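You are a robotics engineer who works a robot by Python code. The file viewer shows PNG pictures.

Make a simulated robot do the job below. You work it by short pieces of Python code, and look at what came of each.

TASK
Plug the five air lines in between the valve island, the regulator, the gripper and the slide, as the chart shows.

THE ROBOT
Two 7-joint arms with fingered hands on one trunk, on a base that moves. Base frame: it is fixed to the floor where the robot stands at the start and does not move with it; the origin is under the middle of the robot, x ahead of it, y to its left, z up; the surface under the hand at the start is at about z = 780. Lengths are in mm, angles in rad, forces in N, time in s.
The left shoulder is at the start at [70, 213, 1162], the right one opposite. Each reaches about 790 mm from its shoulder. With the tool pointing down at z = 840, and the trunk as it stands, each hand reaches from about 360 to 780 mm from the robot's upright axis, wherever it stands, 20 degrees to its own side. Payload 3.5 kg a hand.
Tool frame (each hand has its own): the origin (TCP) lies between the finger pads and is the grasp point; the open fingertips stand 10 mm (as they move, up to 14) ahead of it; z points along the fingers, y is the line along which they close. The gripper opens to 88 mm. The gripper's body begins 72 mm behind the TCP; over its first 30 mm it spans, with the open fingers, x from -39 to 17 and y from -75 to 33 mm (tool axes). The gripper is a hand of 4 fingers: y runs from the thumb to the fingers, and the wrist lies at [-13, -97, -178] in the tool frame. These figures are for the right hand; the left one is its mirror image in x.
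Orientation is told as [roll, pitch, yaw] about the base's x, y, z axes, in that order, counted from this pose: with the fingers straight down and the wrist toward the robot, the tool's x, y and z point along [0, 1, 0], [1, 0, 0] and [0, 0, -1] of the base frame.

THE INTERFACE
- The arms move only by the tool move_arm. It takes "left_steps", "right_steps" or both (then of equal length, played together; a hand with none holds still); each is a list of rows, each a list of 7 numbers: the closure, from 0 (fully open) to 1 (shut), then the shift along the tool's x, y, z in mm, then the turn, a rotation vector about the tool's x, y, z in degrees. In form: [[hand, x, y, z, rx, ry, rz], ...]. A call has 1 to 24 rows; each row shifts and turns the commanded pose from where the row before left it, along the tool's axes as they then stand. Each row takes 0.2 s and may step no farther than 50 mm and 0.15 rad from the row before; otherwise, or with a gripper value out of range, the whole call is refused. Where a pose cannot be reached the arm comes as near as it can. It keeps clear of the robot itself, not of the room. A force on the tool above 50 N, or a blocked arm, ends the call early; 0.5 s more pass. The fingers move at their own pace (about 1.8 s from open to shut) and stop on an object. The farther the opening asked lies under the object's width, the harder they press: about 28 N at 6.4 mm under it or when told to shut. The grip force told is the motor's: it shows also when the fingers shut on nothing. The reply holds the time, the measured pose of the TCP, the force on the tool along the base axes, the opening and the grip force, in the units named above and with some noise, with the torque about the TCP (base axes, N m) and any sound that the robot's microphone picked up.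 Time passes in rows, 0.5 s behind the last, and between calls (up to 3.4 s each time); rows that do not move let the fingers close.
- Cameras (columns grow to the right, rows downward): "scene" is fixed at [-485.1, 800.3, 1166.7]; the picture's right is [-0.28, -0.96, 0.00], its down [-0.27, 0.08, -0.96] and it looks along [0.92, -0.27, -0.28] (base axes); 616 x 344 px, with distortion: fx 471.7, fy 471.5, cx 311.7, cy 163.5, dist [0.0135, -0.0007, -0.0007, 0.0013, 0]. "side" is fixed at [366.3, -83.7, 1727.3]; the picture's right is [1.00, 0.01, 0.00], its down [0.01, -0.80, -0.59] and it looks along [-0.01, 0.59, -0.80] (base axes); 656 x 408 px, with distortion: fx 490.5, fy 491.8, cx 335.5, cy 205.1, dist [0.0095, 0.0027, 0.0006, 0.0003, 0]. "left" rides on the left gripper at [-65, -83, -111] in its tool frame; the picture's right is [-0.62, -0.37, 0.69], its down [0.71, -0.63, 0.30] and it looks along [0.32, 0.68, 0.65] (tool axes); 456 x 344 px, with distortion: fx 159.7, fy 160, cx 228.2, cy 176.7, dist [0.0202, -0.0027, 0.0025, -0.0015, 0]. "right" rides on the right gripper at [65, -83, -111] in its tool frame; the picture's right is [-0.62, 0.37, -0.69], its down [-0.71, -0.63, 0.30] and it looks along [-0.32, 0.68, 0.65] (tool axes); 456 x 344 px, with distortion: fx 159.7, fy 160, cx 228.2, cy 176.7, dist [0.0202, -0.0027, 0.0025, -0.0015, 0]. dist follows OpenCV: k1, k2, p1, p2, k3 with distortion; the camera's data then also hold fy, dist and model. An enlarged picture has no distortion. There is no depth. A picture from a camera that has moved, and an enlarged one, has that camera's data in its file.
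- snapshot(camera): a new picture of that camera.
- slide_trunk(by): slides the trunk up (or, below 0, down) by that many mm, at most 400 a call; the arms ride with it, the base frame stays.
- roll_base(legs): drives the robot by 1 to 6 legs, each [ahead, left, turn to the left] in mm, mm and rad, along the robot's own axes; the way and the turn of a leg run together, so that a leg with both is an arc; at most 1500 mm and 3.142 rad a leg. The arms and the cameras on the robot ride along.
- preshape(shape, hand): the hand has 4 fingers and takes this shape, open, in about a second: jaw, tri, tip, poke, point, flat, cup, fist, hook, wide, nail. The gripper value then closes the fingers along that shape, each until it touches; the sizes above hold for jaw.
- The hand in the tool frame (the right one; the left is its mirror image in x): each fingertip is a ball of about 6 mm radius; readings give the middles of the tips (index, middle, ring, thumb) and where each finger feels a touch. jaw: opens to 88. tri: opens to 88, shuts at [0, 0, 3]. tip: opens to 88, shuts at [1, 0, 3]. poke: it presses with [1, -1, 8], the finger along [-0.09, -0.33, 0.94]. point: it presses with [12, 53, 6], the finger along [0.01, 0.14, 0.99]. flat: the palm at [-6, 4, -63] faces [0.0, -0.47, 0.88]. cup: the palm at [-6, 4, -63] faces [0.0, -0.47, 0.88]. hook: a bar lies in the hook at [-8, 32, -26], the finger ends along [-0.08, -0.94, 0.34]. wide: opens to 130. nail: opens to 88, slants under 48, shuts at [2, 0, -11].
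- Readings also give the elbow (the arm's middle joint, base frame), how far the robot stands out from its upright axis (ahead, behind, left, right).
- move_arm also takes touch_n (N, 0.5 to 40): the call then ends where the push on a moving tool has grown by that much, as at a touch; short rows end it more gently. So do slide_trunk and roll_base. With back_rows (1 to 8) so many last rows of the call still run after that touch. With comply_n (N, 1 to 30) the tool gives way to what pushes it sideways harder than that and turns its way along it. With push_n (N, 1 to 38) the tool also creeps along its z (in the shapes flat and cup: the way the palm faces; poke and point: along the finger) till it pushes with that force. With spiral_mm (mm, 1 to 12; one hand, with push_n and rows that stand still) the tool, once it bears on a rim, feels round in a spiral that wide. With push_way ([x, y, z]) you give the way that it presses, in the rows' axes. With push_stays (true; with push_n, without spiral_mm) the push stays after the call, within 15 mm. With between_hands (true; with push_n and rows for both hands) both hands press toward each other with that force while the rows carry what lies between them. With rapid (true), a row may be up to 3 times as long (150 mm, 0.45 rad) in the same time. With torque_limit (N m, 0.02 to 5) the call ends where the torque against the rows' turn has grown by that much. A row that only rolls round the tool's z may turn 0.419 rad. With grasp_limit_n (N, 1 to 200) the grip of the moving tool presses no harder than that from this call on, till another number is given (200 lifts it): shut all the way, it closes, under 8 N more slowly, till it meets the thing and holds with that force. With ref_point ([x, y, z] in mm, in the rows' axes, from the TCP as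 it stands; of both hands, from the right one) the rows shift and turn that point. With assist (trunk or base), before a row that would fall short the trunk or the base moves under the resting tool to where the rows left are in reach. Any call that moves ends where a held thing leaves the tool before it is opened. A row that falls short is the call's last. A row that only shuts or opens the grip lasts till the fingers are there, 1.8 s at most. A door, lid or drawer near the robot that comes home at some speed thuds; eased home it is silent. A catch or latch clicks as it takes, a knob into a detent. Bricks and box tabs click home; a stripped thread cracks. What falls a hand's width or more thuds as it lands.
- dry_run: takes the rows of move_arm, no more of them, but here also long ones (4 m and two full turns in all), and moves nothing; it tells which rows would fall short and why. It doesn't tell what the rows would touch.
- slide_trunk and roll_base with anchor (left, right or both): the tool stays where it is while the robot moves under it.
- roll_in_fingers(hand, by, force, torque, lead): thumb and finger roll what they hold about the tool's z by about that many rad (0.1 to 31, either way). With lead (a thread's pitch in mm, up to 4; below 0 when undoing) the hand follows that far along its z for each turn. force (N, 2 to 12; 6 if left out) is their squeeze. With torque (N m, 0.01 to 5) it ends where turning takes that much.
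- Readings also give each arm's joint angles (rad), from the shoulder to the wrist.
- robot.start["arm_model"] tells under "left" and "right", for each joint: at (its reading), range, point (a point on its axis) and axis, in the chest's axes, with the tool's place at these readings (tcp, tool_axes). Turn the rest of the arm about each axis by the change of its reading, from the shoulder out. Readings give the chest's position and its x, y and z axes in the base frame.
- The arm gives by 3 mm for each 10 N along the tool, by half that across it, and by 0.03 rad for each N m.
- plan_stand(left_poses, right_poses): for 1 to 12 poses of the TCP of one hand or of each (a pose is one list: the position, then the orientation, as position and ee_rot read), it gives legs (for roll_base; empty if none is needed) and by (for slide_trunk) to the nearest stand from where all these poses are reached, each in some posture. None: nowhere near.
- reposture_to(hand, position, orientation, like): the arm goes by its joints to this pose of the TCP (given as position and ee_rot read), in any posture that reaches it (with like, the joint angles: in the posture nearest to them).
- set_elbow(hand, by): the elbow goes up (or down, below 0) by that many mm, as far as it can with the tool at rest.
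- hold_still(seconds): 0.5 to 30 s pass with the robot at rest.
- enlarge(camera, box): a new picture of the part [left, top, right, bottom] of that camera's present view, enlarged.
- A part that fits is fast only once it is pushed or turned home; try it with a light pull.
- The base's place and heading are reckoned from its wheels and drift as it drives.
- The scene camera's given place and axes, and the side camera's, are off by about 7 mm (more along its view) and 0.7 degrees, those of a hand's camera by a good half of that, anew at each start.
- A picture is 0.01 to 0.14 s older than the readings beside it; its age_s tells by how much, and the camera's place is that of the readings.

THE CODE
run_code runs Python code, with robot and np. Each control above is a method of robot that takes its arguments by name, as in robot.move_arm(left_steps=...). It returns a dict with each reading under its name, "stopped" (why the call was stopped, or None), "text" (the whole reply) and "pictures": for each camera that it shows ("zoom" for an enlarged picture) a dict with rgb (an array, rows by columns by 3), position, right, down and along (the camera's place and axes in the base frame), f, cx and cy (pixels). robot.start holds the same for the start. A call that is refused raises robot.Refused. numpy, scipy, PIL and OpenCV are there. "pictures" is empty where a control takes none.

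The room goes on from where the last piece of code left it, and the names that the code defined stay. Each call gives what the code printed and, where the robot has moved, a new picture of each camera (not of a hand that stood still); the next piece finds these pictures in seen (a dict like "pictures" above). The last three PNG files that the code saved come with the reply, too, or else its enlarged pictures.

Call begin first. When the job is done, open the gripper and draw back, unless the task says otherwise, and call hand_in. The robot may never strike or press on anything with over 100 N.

Request:
begin()

```text
The code runs in /workdir/runs/start0.
time: 0.0
left_position: [212.8, 641.9, 1060.2]
left_ee_rot: [-0.001, 0.001, 0.0]
left_wrist_force: [0.5, -0.1, -0.9]
left_moment: [-0.06, -0.01, 0.0]
left_grip_width: 87.5
left_grasp_force: 0.0
left_shape: jaw
left_fingertips: [[-4.6, 49.5, 1.7], [8.8, 49.3, 3.5], [23.3, 50.2, 0.9], [-0.3, -49.7, 1.6]]
left_joint angles: [2.927, 0.723, -1.73, 1.438, -1.286, -0.552, -0.716]
left_elbow: [108.2, 430.5, 1360.0]
right_position: [496.2, 35.0, 1051.8]
right_ee_rot: [-0.002, 0.002, 0.0]
right_wrist_force: [-0.6, 0.7, 0.5]
right_moment: [0.03, -0.01, 0.01]
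right_grip_width: 87.5
right_grasp_force: 0.0
right_shape: jaw
right_fingertips: [[5.4, 49.4, 2.2], [-9.5, 50.5, 2.5], [-22.9, 49.3, 0.2], [0.0, -49.9, 1.6]]
right_joint angles: [2.539, -0.122, 0.894, 1.773, 0.813, -0.183, 0.284]
right_elbow: [250.9, -155.7, 1392.4]
trunk travel left (down, up): [-725.0, 115.0]
robot x, y, heading: [0.5, 0.6, 0.001]
stands out: [559.0, 265.0, 706.0, 269.0]
chest position: [2.9, 1.6, 1161.2]
chest axes: [[1.0, 0.0, -0.0019], [0.0, 1.0, -0.0024], [0.0019, 0.0024, 1.0]]
at 0 s; pictures: scene, right, left, side
```

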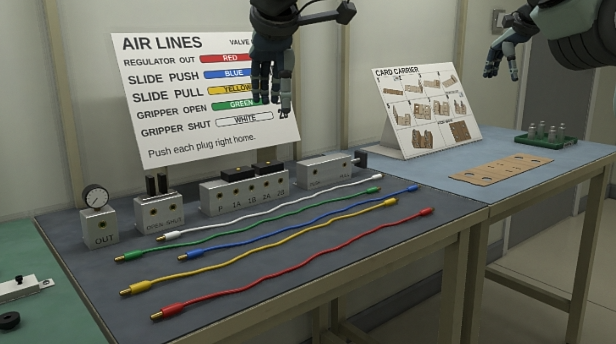

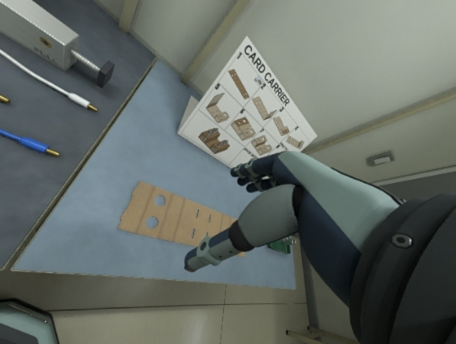

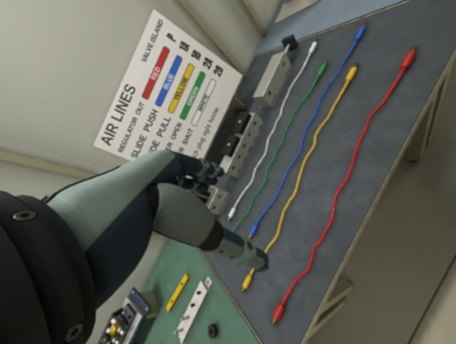

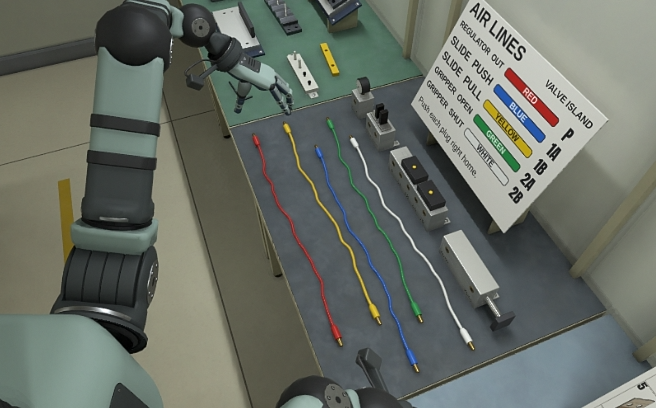

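```python
import json, os
print(os.getcwd(), os.listdir('.'))
print({k:(type(v)) for k,v in robot.start.items()})
print(robot.start['arm_model'])
for k,p in robot.start['pictures'].items():
    print(k, {a:(b if a!='rgb' else b.shape) for a,b in p.items()})
r1=robot.enlarge(camera='scene', box=[60,140,260,270])
r2=robot.enlarge(camera='scene', box=[190,130,400,250])
r3=robot.enlarge(camera='side', box=[400,0,620,240])
print(r3['text'])
print({a:(b if a!='rgb' else b.shape) for a,b in r3['pictures']['zoom'].items()})
```

```text
/workdir/runs/start0 ['now.json', '.link', '.new', '.mark', '.shown', 'printed.txt', 'pics']
{'stopped': <class 'NoneType'>, 'text': <class 'str'>, 'time': <class 'float'>, 'left_position': <class 'list'>, 'left_ee_rot': <class 'list'>, 'left_wrist_force': <class 'list'>, 'left_moment': <class 'list'>, 'left_grip_width': <class 'float'>, 'left_grasp_force': <class 'float'>, 'left_shape': <class 'str'>, 'left_fingertips': <class 'list'>, 'left_joint angles': <class 'list'>, 'left_elbow': <class 'list'>, 'right_position': <class 'list'>, 'right_ee_rot': <class 'list'>, 'right_wrist_force': <class 'list'>, 'right_moment': <class 'list'>, 'right_grip_width': <class 'float'>, 'right_grasp_force': <class 'float'>, 'right_shape': <class 'str'>, 'right_fingertips': <class 'list'>, 'right_joint angles': <class 'list'>, 'right_elbow': <class 'list'>, 'trunk travel left (down, up)': <class 'list'>, 'robot x, y, heading': <class 'list'>, 'stands out': <class 'list'>, 'chest position': <class 'list'>, 'chest axes': <class 'list'>, 'pictures': <class 'dict'>, 'arm_model': <class 'dict'>}
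{'left': {'at': [2.92692, 0.72326, -1.72892, 1.4378, -1.28561, -0.55135, -0.71576], 'range': [[-1.15192, 2.96706], [-0.40143, 2.56563], [-2.56563, 2.56563], [0.03491, 2.51327], [-1.46608, 1.46608], [-2.00713, 2.00713], [-3.00197, 3.00197]], 'point': [[67.8, 142.6, 0.6], [67.8, 210.1, 0.8], [81.8, 268.5, 65.8], [106.1, 426.3, 200.0], [52.3, 624.7, 112.3], [112.2, 649.7, 80.6], [145.5, 649.9, 36.8]], 'axis': [[0.0, -1.0, -0.0024], [-0.9774, -0.0005, 0.2112], [-0.1583, -0.6601, -0.7343], [-0.9432, -0.1188, 0.3102], [0.1956, 0.556, 0.8078], [0.523, -0.756, 0.3937], [-0.6042, -0.003, 0.7969]], 'slides': [False, False, False, False, False, False, False], 'tcp': [209.7, 637.7, -97.0], 'tool_axes': [[-0.0001, 1.0, 0.0037], [1.0, 0.0, 0.0029], [0.0029, 0.0037, -1.0]]}, 'right': {'at': [2.53876, -0.12217, 0.89326, 1.77273, 0.8128, -0.18239, 0.28397], 'range': [[-1.15192, 2.96706], [-0.40143, 2.56563], [-2.56563, 2.56563], [0.03491, 2.51327], [-1.46608, 1.46608], [-2.00713, 2.00713], [-3.00197, 3.00197]], 'point': [[67.8, -148.2, -0.1], [67.8, -215.7, -0.2], [117.5, -205.1, 72.3], [246.8, -157.9, 229.0], [341.1, 12.8, 119.7], [394.0, 16.7, 70.7], [427.3, 16.8, 26.8]], 'axis': [[0.0, -1.0, -0.0024], [0.8248, 0.0014, -0.5654], [0.5612, 0.12, 0.819], [-0.6858, 0.6213, 0.3789], [-0.6427, -0.2728, -0.7159], [0.2236, -0.9606, 0.1654], [0.604, 0.0034, -0.797]], 'slides': [False, False, False, False, False, False, False], 'tcp': [491.4, 30.0, -106.8], 'tool_axes': [[-0.0003, 1.0, 0.004], [1.0, 0.0003, 0.0028], [0.0028, 0.004, -1.0]]}}
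scene {'position': array([-485.1,  800.3, 1166.7]), 'right': array([-0.2806, -0.9598,  0.    ]), 'down': array([-0.2688,  0.0786, -0.96  ]), 'along': array([ 0.9214, -0.2694, -0.2801]), 'f': 471.7, 'cx': 311.7, 'cy': 163.5, 'fy': 471.5, 'dist': array([ 0.0135, -0.0007, -0.0007,  0.0013,  0.    ]), 'model': 'radial', 'age_s': 0.101, 'rgb': (344, 616, 3)}
right {'position': array([ 412.8,  100.8, 1164.4]), 'right': array([ 0.3702, -0.6197,  0.692 ]), 'down': array([-0.6301, -0.7148, -0.3032]), 'along': array([ 0.6826, -0.3238, -0.6552]), 'f': 159.7, 'cx': 228.2, 'cy': 176.7, 'fy': 160.0, 'dist': array([ 0.0202, -0.0027,  0.0025, -0.0015,  0.    ]), 'model': 'radial', 'age_s': 0.105, 'rgb': (344, 456, 3)}
left {'position': array([ 131.6,  579.4, 1170.2]), 'right': array([-0.3693, -0.6205, -0.6919]), 'down': array([-0.6302,  0.7143, -0.3043]), 'along': array([ 0.683 ,  0.3237, -0.6548]), 'f': 159.7, 'cx': 228.2, 'cy': 176.7, 'fy': 160.0, 'dist': array([ 0.0202, -0.0027,  0.0025, -0.0015,  0.    ]), 'model': 'radial', 'age_s': 0.124, 'rgb': (344, 456, 3)}
side {'position': array([ 366.3,  -83.7, 1727.3]), 'right': array([1.    , 0.0086, 0.    ]), 'down': array([ 0.0069, -0.8049, -0.5934]), 'along': array([-0.0051,  0.5934, -0.8049]), 'f': 490.5, 'cx': 335.5, 'cy': 205.1, 'fy': 491.8, 'dist': array([0.0095, 0.0027, 0.0006, 0.0003, 0.    ]), 'model': 'radial', 'age_s': 0.125, 'rgb': (408, 656, 3)}
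1.72 times; it has an f, cx and cy of its own
{'position': array([ 366.3,  -83.7, 1727.3]), 'right': array([1.    , 0.0086, 0.    ]), 'down': array([ 0.0069, -0.8049, -0.5934]), 'along': array([-0.0051,  0.5934, -0.8049]), 'f': 844.2, 'cx': 79.2, 'cy': 351.6, 'age_s': 0.125, 'rgb': (412, 656, 3)}
at 0 s; pictures: 002_zoom.png, 003_zoom.png, 004_zoom.png
```

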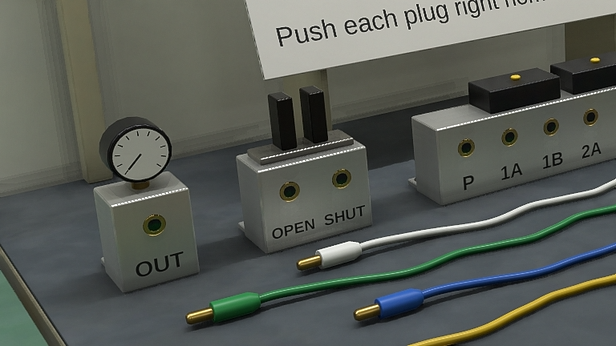

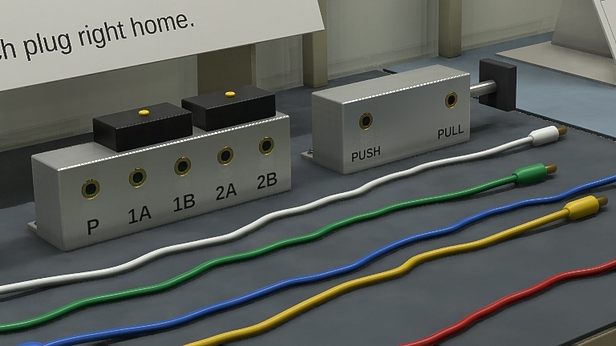

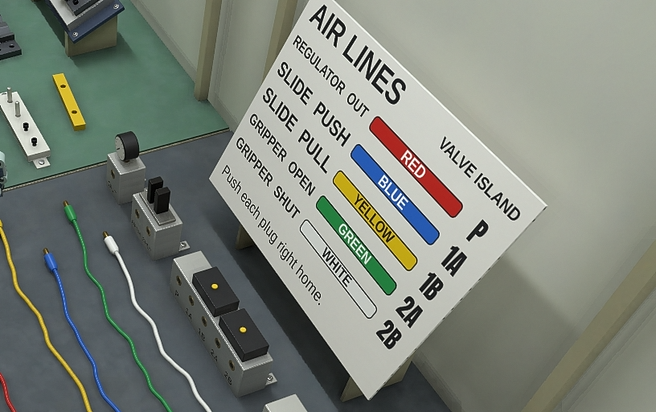

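```python
import cv2
from PIL import Image
from scipy.spatial.transform import Rotation as Rot
np.set_printoptions(precision=3, suppress=True, linewidth=150)
def Kof(p):
    return np.array([[p['f'],0,p['cx']],[0,p.get('fy',p['f']),p['cy']],[0,0,1.]])
def Rof(p):
    return np.array([p['right'],p['down'],p['along']])
def ray(p,u,v):
    d=p.get('dist',None)
    if d is not None:
        x=cv2.undistortPoints(np.array([[[u,v]]],float),Kof(p),np.array(d,float))[0,0]
    else:
        x=np.array([(u-p['cx'])/p['f'],(v-p['cy'])/p.get('fy',p['f'])])
    r=Rof(p).T@np.array([x[0],x[1],1.]); return np.array(p['position'],float), r/np.linalg.norm(r)
def proj(p,X):
    X=np.atleast_2d(np.array(X,float))
    Xc=(X-p['position'])@Rof(p).T
    d=p.get('dist',None)
    if d is None: d=np.zeros(5)
    x=Xc[:,0]/Xc[:,2]; y=Xc[:,1]/Xc[:,2]; r2=x*x+y*y
    k1,k2,p1,p2,k3=d
    s=1+k1*r2+k2*r2**2+k3*r2**3
    xd=x*s+2*p1*x*y+p2*(r2+2*x*x); yd=y*s+p1*(r2+2*y*y)+2*p2*x*y
    return np.stack([xd*p['f']+p['cx'], yd*p.get('fy',p['f'])+p['cy']],1)
def onz(p,u,v,z):
    o,r=ray(p,u,v); return o+r*(z-o[2])/r[2]
def tri(obs):
    A=np.zeros((3,3));b=np.zeros(3);rs=[]
    for p,u,v in obs:
        o,r=ray(p,u,v); M=np.eye(3)-np.outer(r,r); A+=M;b+=M@o; rs.append((o,M))
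    X=np.linalg.solve(A,b); return X,[round(float(np.linalg.norm(M@(X-o))),2) for o,M in rs]
def save(im,name): Image.fromarray(np.ascontiguousarray(im)).save(name)
def topdown(p,x0,x1,y0,y1,z,s=1.0,grid=50):
    # picture: up = +x, left=+y
    xs=np.arange(x1,x0,-1/s); ys=np.arange(y1,y0,-1/s)
    Y,X=np.meshgrid(ys,xs)
    P=np.stack([X.ravel(),Y.ravel(),np.full(X.size,z)],1)
    uv=proj(p,P).astype(np.float32)
    im=cv2.remap(p['rgb'],uv[:,0].reshape(X.shape),uv[:,1].reshape(X.shape),cv2.INTER_CUBIC)
    for gx in range(int(np.ceil(x0/grid)*grid),int(x1),grid):
        r=int((x1-gx)*s); cv2.line(im,(0,r),(12,r),(255,255,0),1); cv2.putText(im,str(gx),(14,r+4),0,0.35,(255,255,0),1)
    for gy in range(int(np.ceil(y0/grid)*grid),int(y1),grid):
        c=int((y1-gy)*s); cv2.line(im,(c,0),(c,12),(255,255,0),1); cv2.putText(im,str(gy),(c-10,24),0,0.35,(255,255,0),1)
    return im
zs=robot.enlarge(camera='side', box=[220,60,620,400])['pictures']['zoom']
save(topdown(zs,50,900,100,1100,780,1.0),'td_side.png')
zc=robot.enlarge(camera='scene', box=[20,130,500,344])['pictures']['zoom']
save(topdown(zc,50,900,100,1100,780,1.0),'td_scene.png')
```

```text
at 0 s; pictures: td_side.png, td_scene.png
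```

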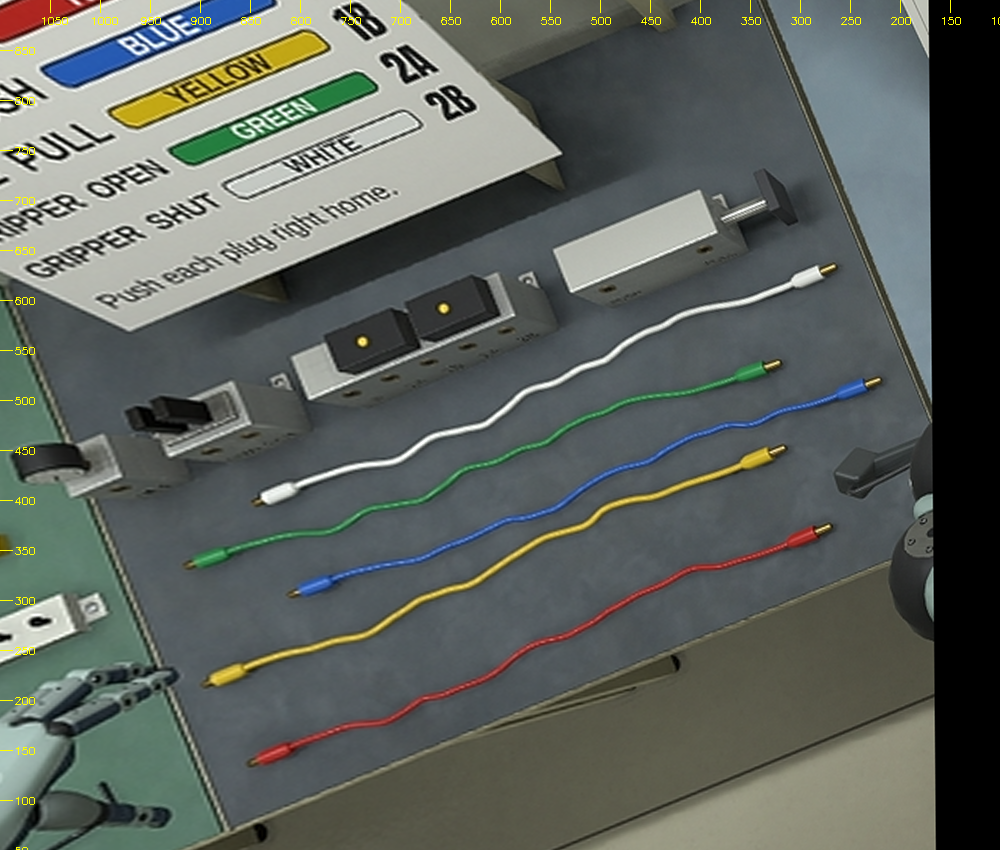

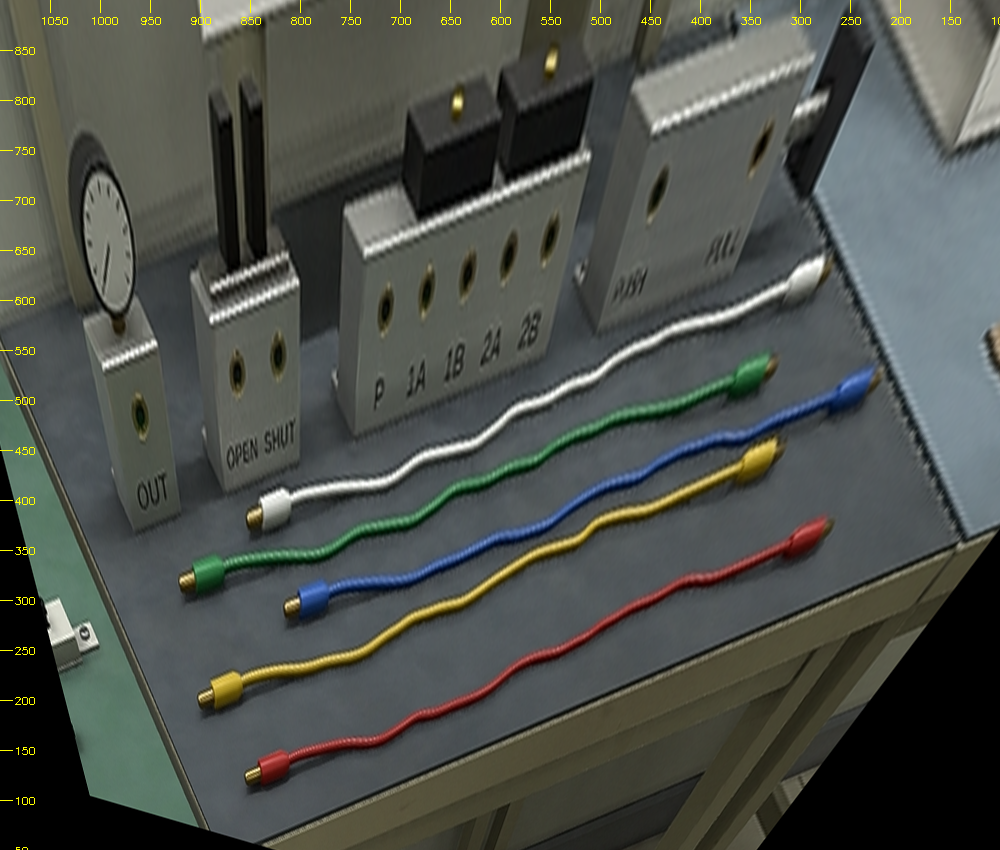

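```python
Z={}
Z['sc_reg']=robot.enlarge(camera='scene', box=[75,195,195,263])['pictures']['zoom']
Z['sc_valve']=robot.enlarge(camera='scene', box=[190,160,300,222])['pictures']['zoom']
Z['sc_slide']=robot.enlarge(camera='scene', box=[285,140,395,202])['pictures']['zoom']
for k,p in Z.items(): print(k,p['f'],p['cx'],p['cy'],p['rgb'].shape)
```

```text
sc_reg 2401.8 1206.8 -160.4 (346, 616, 3)
sc_valve 2637.3 681.1 19.2 (346, 616, 3)
sc_slide 2637.3 149.7 131.1 (346, 616, 3)
at 0 s; pictures: 007_zoom.png, 008_zoom.png, 009_zoom.png
```

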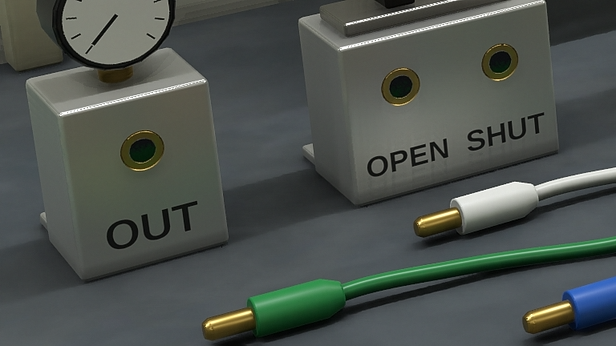

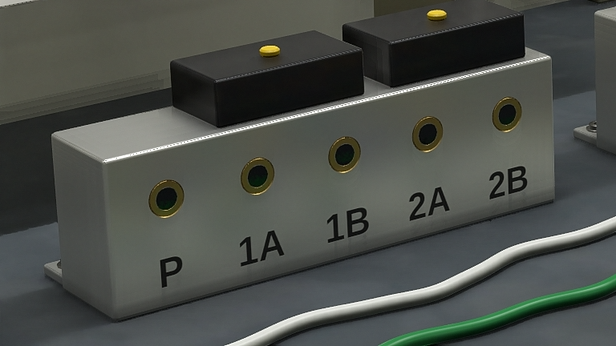

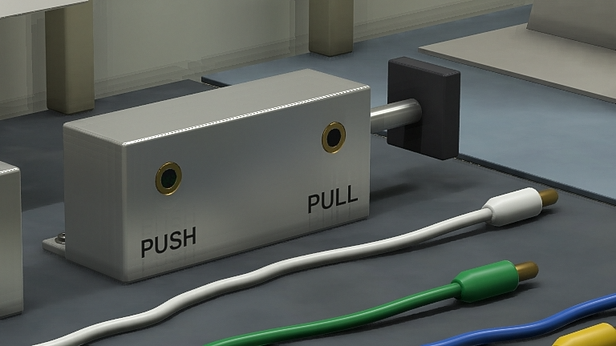

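```python
Z['sd_reg']=robot.enlarge(camera='side', box=[310,85,420,155])['pictures']['zoom']
Z['sd_valve']=robot.enlarge(camera='side', box=[345,145,485,232])['pictures']['zoom']
Z['sd_slide']=robot.enlarge(camera='side', box=[385,240,545,355])['pictures']['zoom']
for k,p in Z.items(): print(k,p['f'],p['cx'],p['cy'],p['rgb'].shape)
```

```text
sc_reg 2401.8 1206.8 -160.4 (346, 616, 3)
sc_valve 2637.3 681.1 19.2 (346, 616, 3)
sc_slide 2637.3 149.7 131.1 (346, 616, 3)
sd_reg 2892.0 154.3 705.9 (412, 656, 3)
sd_valve 2301.9 -44.8 283.4 (412, 656, 3)
sd_slide 1762.2 -136.4 -124.6 (412, 656, 3)
at 0 s; pictures: 010_zoom.png, 011_zoom.png, 012_zoom.png
```

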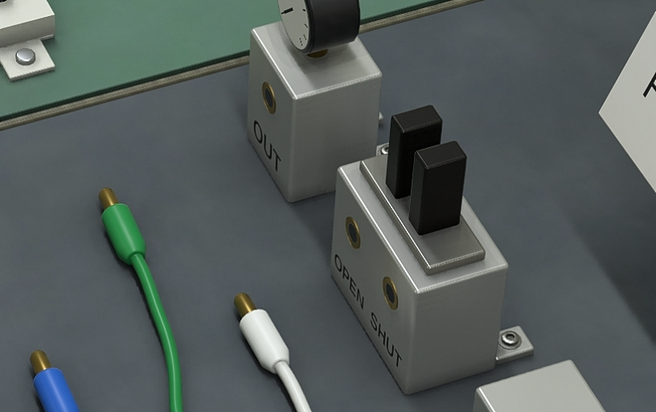

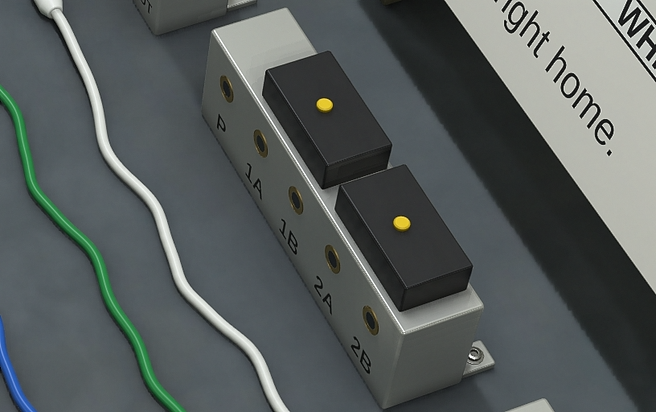

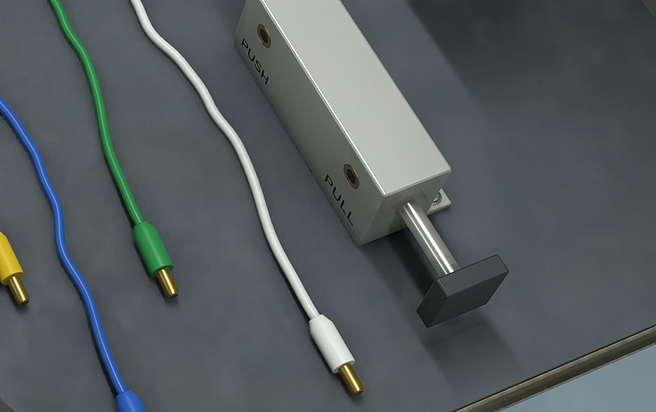

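```python
obsP={'OUT':(('sc_reg',142.7,150.8),('sd_reg',268.7,97.5)),
'OPEN':(('sc_reg',400.3,87),('sd_reg',353,233)),
'SHUT':(('sc_reg',500,62),('sd_reg',390.5,292.5)),
'P':(('sc_valve',166.3,198.5),('sd_valve',226.7,89)),
'1A':(('sc_valve',257.3,175.7),('sd_valve',260.7,143.3)),
'1B':(('sc_valve',344.5,154.3),('sd_valve',296,200)),
'2A':(('sc_valve',427.5,134),('sd_valve',333,258.7)),
'2B':(('sc_valve',507,114.3),('sd_valve',371,320)),
'PUSH':(('sc_slide',168.3,178),('sd_slide',264,36)),
'PULL':(('sc_slide',333.3,137),('sd_slide',351,176))}
P0={}
for k,o in obsP.items():
    X,e=tri([(Z[a],u,v) for a,u,v in o]); P0[k]=X; print(k,X,e)
A=np.array(list(P0.values()))
c=A.mean(0); uu,ss,vv=np.linalg.svd(A[:,:2]-c[:2]); d=vv[0]*np.sign(vv[0][1]); TH=np.arctan2(-d[0],d[1]); print(np.degrees(TH))
U=np.array([np.cos(TH),np.sin(TH),0]); V=np.array([-np.sin(TH),np.cos(TH),0]); W=np.array([0,0,1.])
RT=np.array([U,V,W])
for k in P0: print(k,RT@P0[k])
for n,o in {'reg_br':(('sc_reg',229,240),('sd_reg',289,203)),'reg_tr':(('sc_reg',209,79),('sd_reg',294,97)),'grip_br':(('sc_reg',558,153),('sd_reg',406,394)),'valve_br':(('sc_valve',555,201),('sd_valve',385,408)),'valve_tr':(('sc_valve',551,57),('sd_valve',402,335)),'slide_br':(('sc_slide',369,216),('sd_slide',360,245)),
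  'green_tipL':(('sc_reg',203,329),('sd_reg',105,189)),'white_tipL':(('sc_reg',414,229),('sd_reg',240,294)),'green_frontL':(('sc_reg',255,317),('sd_reg',114,211)),'green_backL':(('sc_reg',346,292),('sd_reg',137,260))}.items():
    X,e=tri([(Z[a],u,v) for a,u,v in o]); print(n,RT@X,e)
for sh in ['tri','tip','nail','jaw']:
    r=robot.preshape(shape=sh,hand='right'); print(sh,r['right_fingertips'],r['right_grip_width'])
    r=robot.move_arm(right_steps=[[0.8,0,0,0,0,0,0]]); print(sh,r['right_fingertips'],r['right_grip_width'])
    if sh in('tri','tip'):
        z=robot.enlarge(camera='scene', box=[460,10,580,90])['pictures']['zoom']; save(z['rgb'],f'sh_{sh}.png')
```

```text
OUT [410.895 947.478 808.226] [0.05, 0.05]
OPEN [447.383 857.81  808.921] [0.08, 0.08]
SHUT [462.614 820.019 809.58 ] [0.06, 0.06]
P [502.723 721.1   810.439] [0.14, 0.14]
1A [517.982 683.583 810.892] [0.15, 0.15]
1B [533.236 645.982 811.184] [0.13, 0.13]
2A [548.655 608.549 811.391] [0.08, 0.08]
2B [563.862 571.031 811.7  ] [0.16, 0.16]
PUSH [603.786 472.739 812.561] [0.52, 0.52]
PULL [641.756 379.48  813.332] [0.73, 0.73]
22.118166782409645
OUT [737.399 723.043 808.226]
OPEN [737.441 626.236 808.921]
SHUT [737.322 585.491 809.58 ]
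P [737.235 478.75  810.439]
1A [737.244 438.248 810.892]
1B [737.219 397.671 811.184]
2A [737.408 357.187 811.391]
2B [737.371 316.704 811.7  ]
PUSH [737.347 210.613 812.561]
PULL [737.409 109.921 813.332]
reg_br [738.213 696.723 764.041] [0.11, 0.11]
reg_tr [738.02  696.764 829.957] [0.16, 0.16]
grip_br [738.464 564.318 764.063] [0.59, 0.59]
valve_br [739.09  291.722 766.578] [0.63, 0.63]
valve_tr [737.962 292.173 832.102] [0.79, 0.79]
slide_br [739.301  84.555 768.737] [0.03, 0.03]
green_tipL [657.388 729.985 771.176] [0.72, 0.72]
white_tipL [690.22  642.931 771.056] [0.74, 0.74]
green_frontL [655.357 713.379 771.68 ] [1.34, 1.34]
green_backL [654.529 681.158 770.872] [0.49, 0.49]
tri [[6.9, 48.7, 1.8], [-7.2, 50.0, 3.4], [-21.2, -5.7, -42.1], [0.0, -49.9, 1.6]] 86.4
tri [[6.5, 13.7, 4.7], [-6.2, 13.5, 3.1], [-21.4, -6.1, -46.0], [-0.2, -16.0, 2.3]] 17.4
tip [[1.0, 47.8, 1.9], [-6.4, -3.9, -35.9], [-21.4, -6.1, -46.0], [0.2, -49.1, 1.8]] 78.1
tip [[1.2, 12.8, 3.5], [-6.8, -3.4, -39.8], [-21.4, -6.2, -47.1], [-0.2, -13.0, 2.9]] 16.7
nail [[-0.1, 47.9, 1.5], [-6.8, -3.4, -39.8], [-21.4, -6.2, -47.1], [0.2, -49.0, 2.2]] 82.5
nail [[2.4, 12.9, -11.2], [-6.8, -3.4, -39.8], [-21.4, -6.2, -47.1], [2.8, -15.3, -12.1]] 16.2
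jaw [[3.8, 48.1, 3.2], [-9.1, 44.9, 3.4], [-22.9, 45.7, 1.0], [0.7, -50.3, 1.4]] 85.1
jaw [[4.6, 12.9, 2.8], [-8.6, 13.9, 2.8], [-23.1, 15.3, 0.4], [0.4, -12.9, 2.6]] 18.1
at 13 s; pictures: scene, right, side, sh_tri.png, sh_tip.png
```

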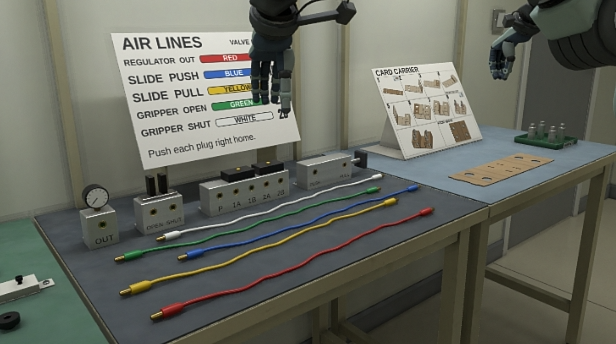

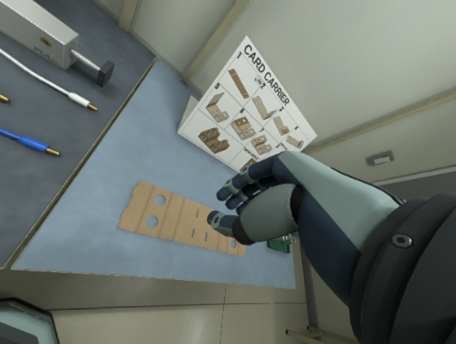

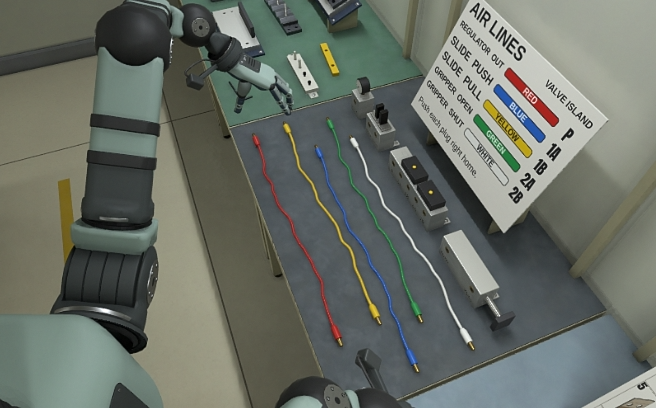

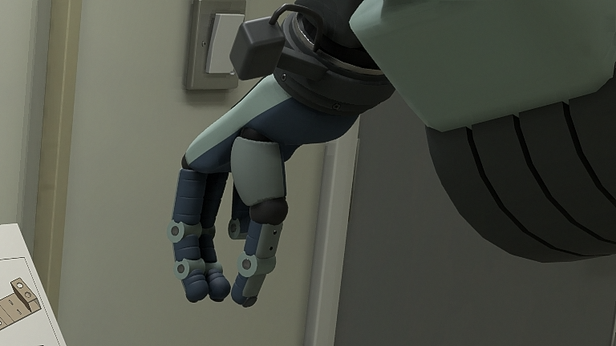

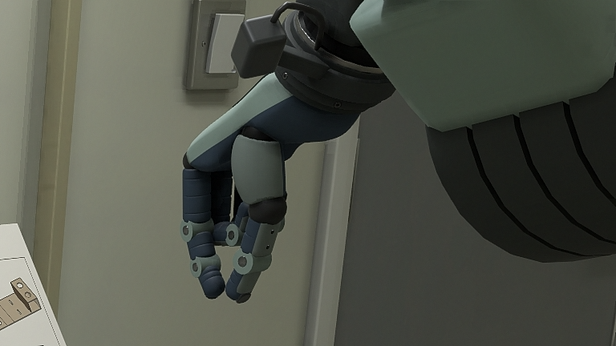

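```python
from scipy.optimize import least_squares
AM=robot.start['arm_model']
def rodr(a,t):
    a=np.array(a,float); a/=np.linalg.norm(a); K=np.array([[0,-a[2],a[1]],[a[2],0,-a[0]],[-a[1],a[0],0]]); return np.eye(3)+np.sin(t)*K+(1-np.cos(t))*K@K
def fk(h,q,pts=False):
    m=AM[h]; R=np.eye(3); t=np.zeros(3); P=[];Ax=[]
    for i in range(7):
        p=np.array(m['point'][i]); P.append(R@p+t); Ax.append(R@np.array(m['axis'][i]))
        Ri=rodr(m['axis'][i],q[i]-m['at'][i]); ti=p-Ri@p
        t=R@ti+t; R=R@Ri
    x=R@np.array(m['tcp'])+t; Rt=R@np.array(m['tool_axes']).T
    return (x,Rt,np.array(P),np.array(Ax)) if pts else (x,Rt)
R0=np.array([[0,1,0],[1,0,0],[0,0,-1.]]).T
def Rrpy(rpy): return Rot.from_euler('xyz',rpy).as_matrix()@R0
def rpyR(R): return Rot.from_matrix(R@R0.T).as_euler('xyz')
def ik(h,x,R,q0,it=60,w=0.3):
    rg=np.array(AM[h]['range']); q=np.array(q0,float); mid=rg.mean(1); half=(rg[:,1]-rg[:,0])/2
    for k in range(it):
        xx,RR,P,Ax=fk(h,q,True)
        e=np.r_[(x-xx)/300,Rot.from_matrix(R@RR.T).as_rotvec()]
        J=np.vstack([np.cross(Ax,xx-P).T/300,Ax.T])
        Jp=J.T@np.linalg.inv(J@J.T+1e-3*np.eye(6))
        g=-w*((q-mid)/half)**5*(1 if k<it-10 else 0)
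        dq=Jp@e+(np.eye(7)-Jp@J)@g
        n=np.abs(dq).max()
        if n>0.4: dq*=0.4/n
        q=np.clip(q+dq,rg[:,0],rg[:,1])
    xx,RR,P,Ax=fk(h,q,True)
    err=np.linalg.norm(x-xx)+300*np.linalg.norm(Rot.from_matrix(R@RR.T).as_rotvec())
    return q,err,np.minimum(q-rg[:,0],rg[:,1]-q).min(),P
for h in ['left','right']:
    x,R,P,Ax=fk(h,AM[h]['at'],True); print(h,np.linalg.norm(np.diff(P,axis=0),axis=1), np.linalg.norm(P[3]-P[1]),np.linalg.norm(P[5]-P[3]))
    x,R,P,Ax=fk(h,np.zeros(7),True); print(P,Ax,x,R)
def test(h,base,tz,u,v,z,yaw,q0=None):
    # base=(u,v,heading) in table frame
    Rb=rodr([0,0,1],base[2]); x=Rb.T@(np.array([u,v,z])-np.array([base[0],base[1],1161+tz])); R=Rb.T@Rrpy([0,0,yaw])
    return ik(h,x,R,AM[h]['at'] if q0 is None else q0)
for base in [(60,400,0),(60,600,0),(60,600,-0.4),(60,800,-0.4)]:
    print(base)
    for (u,v,z,yaw) in [(680,615,789,0),(440,715,789,0),(645,700,789,0),(705,720,828,-np.pi/2),(705,585,828,-np.pi/2),(705,397,828,-np.pi/2)]:
        q,e,m,P=test('right',base,0,u,v,z,yaw); print('  R',u,v,round(yaw,1),q,round(e,1),round(m,2),P[3])
```

```text
left [ 67.5    88.496 208.569 223.491  72.235  55.022] 296.4624259497314 253.37941905371878
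[[  67.8    142.6      0.6  ]
 [  67.808  210.1      0.725]
 [  67.988  210.294  -87.771]
 [  39.464  210.752 -294.38 ]
 [  68.801  211.251 -515.936]
 [  68.939  211.477 -588.171]
 [  69.112  211.589 -643.192]] [[ 0.    -1.    -0.002]
 [ 1.     0.     0.002]
 [-0.002 -0.002  1.   ]
 [ 0.     1.     0.002]
 [ 1.    -0.     0.002]
 [-0.    -1.    -0.002]
 [-0.002 -0.002  1.   ]] [  39.712  199.242 -788.643] [[ 0.     0.8   -0.6  ]
 [ 1.     0.001  0.002]
 [ 0.002 -0.6   -0.8  ]]
right [ 67.5    88.536 208.569 223.556  72.212  55.101] 296.50376051578166 277.87027548840126
[[  67.8   -148.2     -0.1  ]
 [  67.835 -215.7     -0.313]
 [  67.988 -215.503  -88.849]
 [  39.456 -214.965 -295.457]
 [  68.819 -214.441 -517.076]
 [  68.945 -214.236 -589.288]
 [  69.049 -214.186 -644.389]] [[ 0.    -1.    -0.002]
 [-1.     0.    -0.002]
 [ 0.002  0.002 -1.   ]
 [-0.     1.     0.002]
 [-1.    -0.    -0.002]
 [ 0.    -1.    -0.003]
 [ 0.002  0.003 -1.   ]] [  39.69  -201.175 -789.65 ] [[-0.     0.8   -0.6  ]
 [ 1.     0.002  0.002]
 [ 0.003 -0.6   -0.8  ]]
(60, 400, 0)
  R 680 615 0 [ 1.386 -0.401 -0.241  0.421  0.466 -0.553  0.566] 453.1 0.0 [ 332.504 -106.548  -77.464]
  R 440 715 0 [ 0.754 -0.401  1.724  0.781  0.139  1.483 -1.551] 289.7 0.0 [ 249.813  -73.634 -186.351]
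  R 645 700 0 [ 1.332 -0.401 -0.008  0.341  0.851 -0.494  0.339] 615.6 0.0 [ 325.239 -100.373  -91.73 ]
  R 705 720 -1.6 [ 1.496 -0.401 -0.466  0.435  0.008 -1.717  2.589] 697.1 0.0 [ 341.953 -112.236  -45.85 ]
  R 705 585 -1.6 [ 1.479 -0.401 -0.552  0.435  0.005 -1.62   2.39 ] 514.0 0.0 [ 342.098 -114.232  -49.336]
  R 705 397 -1.6 [ 1.471 -0.401 -0.623  0.435  0.001 -1.445  2.134] 237.8 0.0 [ 342.421 -115.784  -50.698]
(60, 600, 0)
  R 680 615 0 [ 1.45  -0.09   1.136  0.865  0.822  0.374 -0.59 ] 0.0 0.31 [ 355.87  -162.8    -46.744]
  R 440 715 0 [ 1.531 -0.401  1.081  1.533  1.379  0.607  0.479] 15.3 0.0 [328.801 -76.834 -23.388]
  R 645 700 0 [ 1.278 -0.272  1.513  0.669  0.884  0.675 -0.852] 0.0 0.13 [ 332.256 -108.488  -80.948]
  R 705 720 -1.6 [ 1.475 -0.401 -0.582  0.435  0.004 -1.562  2.298] 420.2 0.0 [ 342.198 -114.901  -50.147]
  R 705 585 -1.6 [ 1.47  -0.401 -0.626  0.435  0.001 -1.433  2.118] 219.8 0.0 [ 342.444 -115.848  -50.695]
  R 705 397 -1.6 [ 1.406 -0.268 -0.666  0.266 -0.001 -1.336  1.883] 4.5 0.13 [ 349.625 -154.694  -69.528]
(60, 600, -0.4)
  R 680 615 0 [ 1.224 -0.401  1.095  0.035  0.778  0.104 -1.046] 394.2 0.0 [ 309.514  -76.47  -100.908]
  R 440 715 0 [ 0.683 -0.382  1.704  1.342  0.659  1.479 -1.355] 0.0 0.02 [ 237.311  -78.616 -201.296]
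  R 645 700 0 [ 1.289 -0.401  1.01   0.238  0.848  0.195 -0.725] 474.6 0.0 [315.482 -77.62  -87.024]
  R 705 720 -1.6 [ 1.281 -0.401 -0.621  0.035 -0.025 -1.855  2.424] 713.5 0.0 [ 327.875 -115.627 -101.7  ]
  R 705 585 -1.6 [ 1.301 -0.401 -0.691  0.057 -0.01  -1.693  2.188] 515.0 0.0 [ 330.825 -117.112  -95.351]
  R 705 397 -1.6 [ 1.305 -0.374 -0.754  0.046  0.004 -1.483  1.89 ] 252.9 0.01 [ 334.538 -126.176  -93.965]
(60, 800, -0.4)
  R 680 615 0 [ 1.422 -0.318  0.744  0.47   0.497 -0.155 -0.752] 0.0 0.08 [ 335.95  -104.617  -61.067]
  R 440 715 0 [ 1.536 -0.05   1.091  1.862  1.044  0.806 -0.126] 0.0 0.35 [ 360.671 -175.161  -23.203]
  R 645 700 0 [ 1.329 -0.261  1.351  0.715  0.732  0.376 -1.094] 0.0 0.14 [ 336.221 -112.041  -72.004]
  R 705 720 -1.6 [ 1.292 -0.401 -0.73   0.035 -0.004 -1.629  2.076] 410.0 0.0 [ 330.516 -117.909  -97.015]
  R 705 585 -1.6 [ 1.3   -0.36  -0.764  0.035  0.004 -1.476  1.872] 245.1 0.0 [ 335.37  -130.277  -95.41 ]
  R 705 397 -1.6 [ 1.311 -0.27  -0.778  0.035  0.009 -1.274  1.61 ] 103.5 0.0 [ 342.853 -156.39   -93.926]
at 13 s; pictures: none, as the robot has not moved
```

```python
def Rtool(yaw,tilt=0,h='right'):
    # tilt>0: fingers lean toward the ring-finger side
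    s=-1 if h=='right' else 1
    return Rrpy([0,0,yaw])@rodr([0,1,0],s*tilt)
def test2(h,base,tz,u,v,z,R,q0=None):
    Rb=rodr([0,0,1],base[2]); x=Rb.T@(np.array([u,v,z])-np.array([base[0],base[1],1161+tz]))
    return ik(h,x,Rb.T@R,AM[h]['at'] if q0 is None else q0)
hp=np.pi/2
print('Option A')
for base in [(60,400,0),(100,400,0)]:
  for tl in [0,0.35]:
    print(base,tl)
    for (u,v,z,yaw) in [(680,615,789,0),(440,715,789,0),(645,700,789,0),(705,720,828,-hp),(705,585,828,-hp),(705,397,828,-hp)]:
        q,e,m,P=test2('left',base,0,u,v,z,Rtool(yaw,tl,'left')); print('  L',u,v,round(yaw,1),q,round(e,1),round(m,2),P[3])
    for (u,v,z,yaw) in [(680,40,789,0),(440,140,789,0),(570,40,789,0),(705,110,828,hp),(705,480,828,hp)]:
        q,e,m,P=test2('right',base,0,u,v,z,Rtool(yaw,tl,'right')); print('  R',u,v,round(yaw,1),q,round(e,1),round(m,2),P[3])
print('Option B')
for base in [(100,1000,0),(100,1100,0),(100,900,0.3),(100,1000,0.3)]:
    print(base)
    for (u,v,z,yaw) in [(680,615,789,0),(440,715,789,0),(645,700,789,0),(705,720,828,-hp),(705,585,828,-hp),(705,397,828,-hp)]:
        q,e,m,P=test2('right',base,-50,u,v,z,Rtool(yaw)); print('  R',u,v,round(yaw,1),q,round(e,1),round(m,2),P[3])
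```

```text
Option A
(60, 400, 0) 0
  L 680 615 0 [ 1.823  0.194  0.222  1.35   0.132  0.165 -0.239] 0.0 0.6 [356.337 260.528  46.755]
  L 440 715 0 [ 2.     0.424 -0.381  2.209 -0.651  0.742 -0.808] 0.0 0.3 [319.431 340.949  87.189]
  L 645 700 0 [ 1.89   0.26  -0.073  1.474 -0.157  0.218 -0.257] 0.0 0.66 [346.996 287.878  63.3  ]
  L 705 720 -1.6 [ 1.329  0.374  0.712  0.112 -0.008 -1.496 -1.979] 64.5 0.08 [336.156 300.42  -87.213]
  L 705 585 -1.6 [ 1.502  0.274  0.66   0.497  0.003 -1.177 -1.827] 33.1 0.46 [354.501 272.944 -41.256]
  L 705 397 -1.6 [ 1.489 -0.06   0.67   0.435 -0.004 -1.024 -1.571] 41.0 0.34 [358.537 174.558 -45.297]
  R 680 40 0 [ 1.763  0.573  0.33   1.197  0.069  0.003 -0.65 ] 0.0 0.97 [ 321.43  -367.836   21.314]
  R 440 140 0 [ 1.929  0.962  0.327  2.292  0.143  0.88  -0.887] 0.0 0.22 [ 242.601 -452.501   35.812]
  R 570 40 0 [ 1.974  0.852  0.261  1.73   0.083  0.317 -0.854] 0.0 0.78 [ 262.627 -432.954   52.436]
  R 705 110 1.6 [ 1.318  0.302  0.709  0.06  -0.009 -1.495 -1.935] 52.7 0.03 [ 340.685 -285.364  -93.124]
  R 705 480 1.6 [ 1.343 -0.317  0.637  0.035  0.007 -1.149 -1.469] 67.2 0.0 [ 330.689 -107.211  -84.291]
(60, 400, 0) 0.35
  L 680 615 0 [ 1.732  0.126  0.493  1.261  0.653  0.288 -0.417] 0.0 0.53 [362.49  233.58   23.539]
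  L 440 715 0 [ 1.96   0.37   0.097  2.268  0.481  1.014 -0.192] 0.0 0.24 [334.031 313.942  79.811]
  L 645 700 0 [ 1.858  0.229  0.215  1.495  0.404  0.36  -0.378] 0.0 0.63 [352.666 270.975  56.056]
  L 705 720 -1.6 [ 1.375  0.481  0.75   0.311 -0.17  -1.167 -2.112] 0.0 0.28 [329.473 329.194 -71.731]
  L 705 585 -1.6 [ 1.6    0.275  0.136  0.713 -0.728 -0.623 -1.452] 0.0 0.68 [353.651 286.387 -18.755]
  L 705 397 -1.6 [ 1.615 -0.075  0.233  0.733 -0.458 -0.478 -1.346] 0.0 0.33 [362.529 181.231 -13.843]
  R 680 40 0 [ 1.775  0.393  0.314  1.262  0.367  0.247 -0.642] 0.0 0.79 [ 343.672 -320.453   29.114]
  R 440 140 0 [1.855 0.121 0.329 2.274 0.993 0.925 0.4  ] 0.0 0.24 [ 357.656 -242.209   56.523]
  R 570 40 0 [ 1.953  0.546  0.225  1.795  0.365  0.6   -0.617] 0.0 0.72 [ 315.332 -363.527   69.128]
  R 705 110 1.6 [ 1.466  0.478  0.506  0.497 -0.484 -0.984 -1.795] 0.0 0.46 [ 332.275 -338.932  -53.248]
  R 705 480 1.6 [ 1.47  -0.222  0.573  0.453 -0.045 -0.627 -1.614] 0.0 0.18 [ 348.406 -135.133  -52.336]
(100, 400, 0) 0
  L 680 615 0 [ 1.888  0.245  0.234  1.559  0.15   0.305 -0.259] 0.0 0.65 [350.013 274.969  64.478]
  L 440 715 0 [ 2.003  0.632 -0.388  2.312 -0.753  0.78  -1.129] 0.0 0.2 [289.256 392.954  74.44 ]
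  L 645 700 0 [ 1.95   0.287 -0.098  1.661 -0.181  0.341 -0.313] 0.0 0.69 [340.422 296.187  79.358]
  L 705 720 -1.6 [ 1.329  0.388  0.693  0.115 -0.008 -1.509 -2.005] 21.2 0.08 [334.638 304.787 -87.236]
  L 705 585 -1.6 [ 1.524  0.301  0.45   0.572 -0.424 -1.111 -1.481] 0.0 0.54 [351.944 285.499 -37.827]
  L 705 397 -1.6 [ 1.505 -0.051  0.543  0.516 -0.182 -0.964 -1.41 ] 0.0 0.35 [359.558 180.156 -42.747]
  R 680 40 0 [ 1.854  0.664  0.3    1.419  0.07   0.132 -0.708] 0.0 1.06 [ 303.788 -390.798   39.589]
  R 440 140 0 [ 1.875  1.134  0.298  2.399 -0.021  0.972 -1.173] 0.0 0.11 [ 202.593 -479.501   12.649]
  R 570 40 0 [ 2.035  0.986  0.238  1.879  0.097  0.407 -0.966] 0.0 0.63 [ 230.975 -458.175   49.841]
  R 705 110 1.6 [ 1.412  0.382  0.654  0.286 -0.001 -1.389 -1.967] 5.7 0.25 [ 341.217 -309.122  -67.027]
  R 705 480 1.6 [ 1.483 -0.213  0.633  0.435 -0.009 -0.933 -1.444] 22.4 0.19 [ 349.616 -136.478  -47.656]
(100, 400, 0) 0.35
  L 680 615 0 [ 1.785  0.177  0.515  1.481  0.705  0.419 -0.338] 0.0 0.58 [359.348 247.98   39.197]
  L 440 715 0 [ 1.89   0.577  0.228  2.372  0.697  1.174 -0.195] 0.0 0.14 [314.697 365.514  53.653]
  L 645 700 0 [ 1.908  0.27   0.217  1.683  0.431  0.491 -0.349] 0.0 0.67 [346.928 282.607  69.622]
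  L 705 720 -1.6 [ 1.588  0.567  0.194  0.715 -0.79  -0.807 -1.64 ] 0.0 0.68 [320.276 363.834 -22.273]
  L 705 585 -1.6 [ 1.778  0.266 -0.003  1.095 -0.737 -0.418 -1.553] 0.0 0.67 [352.269 287.709  31.829]
  L 705 397 -1.6 [ 1.757  0.015  0.386  1.123 -0.282 -0.312 -1.559] 0.0 0.42 [362.81  203.675  29.751]
  R 680 40 0 [ 1.853  0.457  0.292  1.481  0.373  0.386 -0.632] 0.0 0.86 [ 333.389 -338.465   48.032]
  R 440 140 0 [ 1.759 -0.122  0.243  2.387  1.189  0.972  0.891] 0.0 0.13 [ 359.919 -172.786   27.454]
  R 570 40 0 [ 1.992  0.605  0.188  1.947  0.356  0.72  -0.632] 0.0 0.57 [ 303.626 -379.201   74.521]
  R 705 110 1.6 [ 1.692  0.509  0.132  0.901 -0.711 -0.689 -1.689] 0.0 0.76 [ 328.943 -356.183    2.776]
  R 705 480 1.6 [ 1.632 -0.082  0.707  0.941  0.062 -0.351 -1.717] 0.0 0.32 [ 361.188 -172.624   -3.567]
Option B
(100, 1000, 0)
  R 680 615 0 [ 2.     0.773  0.332  1.466  0.181  0.051 -0.805] 0.0 0.97 [ 277.153 -415.159   65.49 ]
  R 440 715 0 [ 2.009  1.503  0.613  2.497  0.635  0.838 -1.011] 0.0 0.02 [ 111.175 -508.948   -6.677]
  R 645 700 0 [ 2.048  0.717  0.401  1.761  0.305  0.309 -0.667] 0.0 0.75 [ 284.171 -401.188   81.68 ]
  R 705 720 -1.6 [ 1.777 -0.185 -0.002  0.863  0.933 -0.797  1.022] 0.0 0.22 [ 357.642 -161.624   31.535]
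  R 705 585 -1.6 [ 1.765  0.072 -0.069  0.827  0.811 -0.693  0.877] 0.0 0.47 [ 362.014 -239.031   28.68 ]
  R 705 397 -1.6 [ 1.584  0.382 -0.631  0.437  0.015 -0.906  1.246] 30.3 0.4 [ 335.629 -341.481  -19.991]
(100, 1100, 0)
  R 680 615 0 [ 1.919  0.878  0.308  1.175  0.079 -0.206 -0.931] 0.0 1.05 [ 260.776 -437.175   40.268]
  R 440 715 0 [ 2.228  0.557 -0.744  2.294 -0.872  0.504 -1.089] 0.0 0.22 [ 270.811 -388.5    129.609]
  R 645 700 0 [ 2.076  0.913  0.322  1.596  0.214  0.11  -0.913] 0.0 0.89 [ 245.281 -443.688   66.481]
  R 705 720 -1.6 [ 1.783  0.011 -0.039  0.87   0.847 -0.697  0.92 ] 0.0 0.41 [ 362.299 -219.994   34.325]
  R 705 585 -1.6 [ 1.649  0.224 -0.302  0.595  0.525 -0.828  0.915] 0.0 0.56 [ 354.971 -289.541   -5.168]
  R 705 397 -1.6 [ 1.643  0.526 -0.692  0.446  0.025 -0.824  1.109] 116.6 0.41 [ 314.826 -379.709   -4.645]
(100, 900, 0.3)
  R 680 615 0 [ 2.232  1.276  0.388  1.841  0.515  0.4   -0.898] 0.0 0.67 [ 160.192 -494.951   37.229]
  R 440 715 0 [ 2.268  1.062 -0.075  2.513  0.264  1.274 -0.576] 160.9 0.0 [ 194.947 -474.635   68.4  ]
  R 645 700 0 [ 2.16   1.014  0.399  2.051  0.564  0.59  -0.511] 0.0 0.46 [ 220.096 -460.432   69.328]
  R 705 720 -1.6 [ 1.963  0.002  0.07   1.288  0.924 -0.676  1.298] 0.0 0.4 [ 351.357 -214.333   86.559]
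  R 705 585 -1.6 [ 2.027  0.253 -0.088  1.385  0.794 -0.493  1.166] 0.0 0.65 [ 336.271 -292.194   99.814]
  R 705 397 -1.6 [ 1.962  0.65  -0.162  1.051  0.756 -0.422  0.732] 0.0 0.71 [ 293.21 -398.05   62.  ]
(100, 1000, 0.3)
  R 680 615 0 [ 2.281  0.77  -0.527  1.664 -0.339  0.151 -0.562] 0.0 0.69 [ 236.979 -431.775  112.101]
  R 440 715 0 [ 2.39   1.003 -1.001  2.513 -1.11   0.721 -1.656] 64.9 0.0 [ 173.423 -477.812   89.576]
  R 645 700 0 [ 2.404  0.802 -0.332  1.975 -0.06   0.39  -0.606] 0.0 0.54 [ 221.25  -434.68   127.938]
  R 705 720 -1.6 [ 2.018  0.189 -0.043  1.385  0.824 -0.53   1.214] 0.0 0.59 [ 341.255 -272.581   99.391]
  R 705 585 -1.6 [ 2.024  0.453 -0.176  1.284  0.746 -0.425  0.974] 0.0 0.72 [ 316.728 -349.592   89.454]
  R 705 397 -1.6 [ 1.689  0.789 -0.258  0.575  0.519 -0.688  0.678] 0.0 0.54 [ 272.347 -430.361   -4.269]
at 13 s; pictures: none, as the robot has not moved
```

```python
r=robot.preshape(shape='tri',hand='right'); r=robot.preshape(shape='tri',hand='left')
r=robot.roll_base(legs=[[0,0,0.386],[0,390,0]])
print(r['text'])
```

```text
time: 18.2
left_position: [-208.9, 1030.1, 1059.5]
left_ee_rot: [-0.003, 0.002, 0.41]
left_wrist_force: [-0.2, 0.1, -0.5]
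left_moment: [-0.04, -0.03, 0.02]
left_grip_width: 86.5
left_grasp_force: 0.0
left_shape: tri
left_fingertips: [[-7.1, 49.2, 1.6], [7.4, 49.8, 2.7], [20.2, -6.1, -45.6], [-0.3, -49.7, 1.6]]
left_joint angles: [2.925, 0.717, -1.73, 1.445, -1.286, -0.552, -0.717]
left_elbow: [-220.5, 787.4, 1361.8]
right_position: [290.6, 582.3, 1052.1]
right_ee_rot: [-0.005, 0.003, 0.411]
right_wrist_force: [0.4, 0.2, 0.2]
right_moment: [-0.04, -0.02, 0.0]
right_grip_width: 82.2
right_grasp_force: 0.1
right_shape: tri
right_fingertips: [[6.6, 48.3, 3.4], [-6.6, 49.5, 4.0], [-20.5, -6.0, -46.8], [-0.1, -49.8, 0.0]]
right_joint angles: [2.543, -0.113, 0.894, 1.784, 0.812, -0.182, 0.284]
right_elbow: [144.0, 309.2, 1391.6]
trunk travel left (down, up): [-725.0, 115.0]
robot x, y, heading: [-147.3, 355.3, 0.414]
stands out: [558.0, 265.0, 708.0, 266.0]
chest position: [-149.6, 359.0, 1161.7]
chest axes: [[0.917, 0.3989, -0.0018], [-0.3989, 0.917, -0.0052], [-0.0004, 0.0055, 1.0]]
at 18 s; pictures: scene, right, left, side
```

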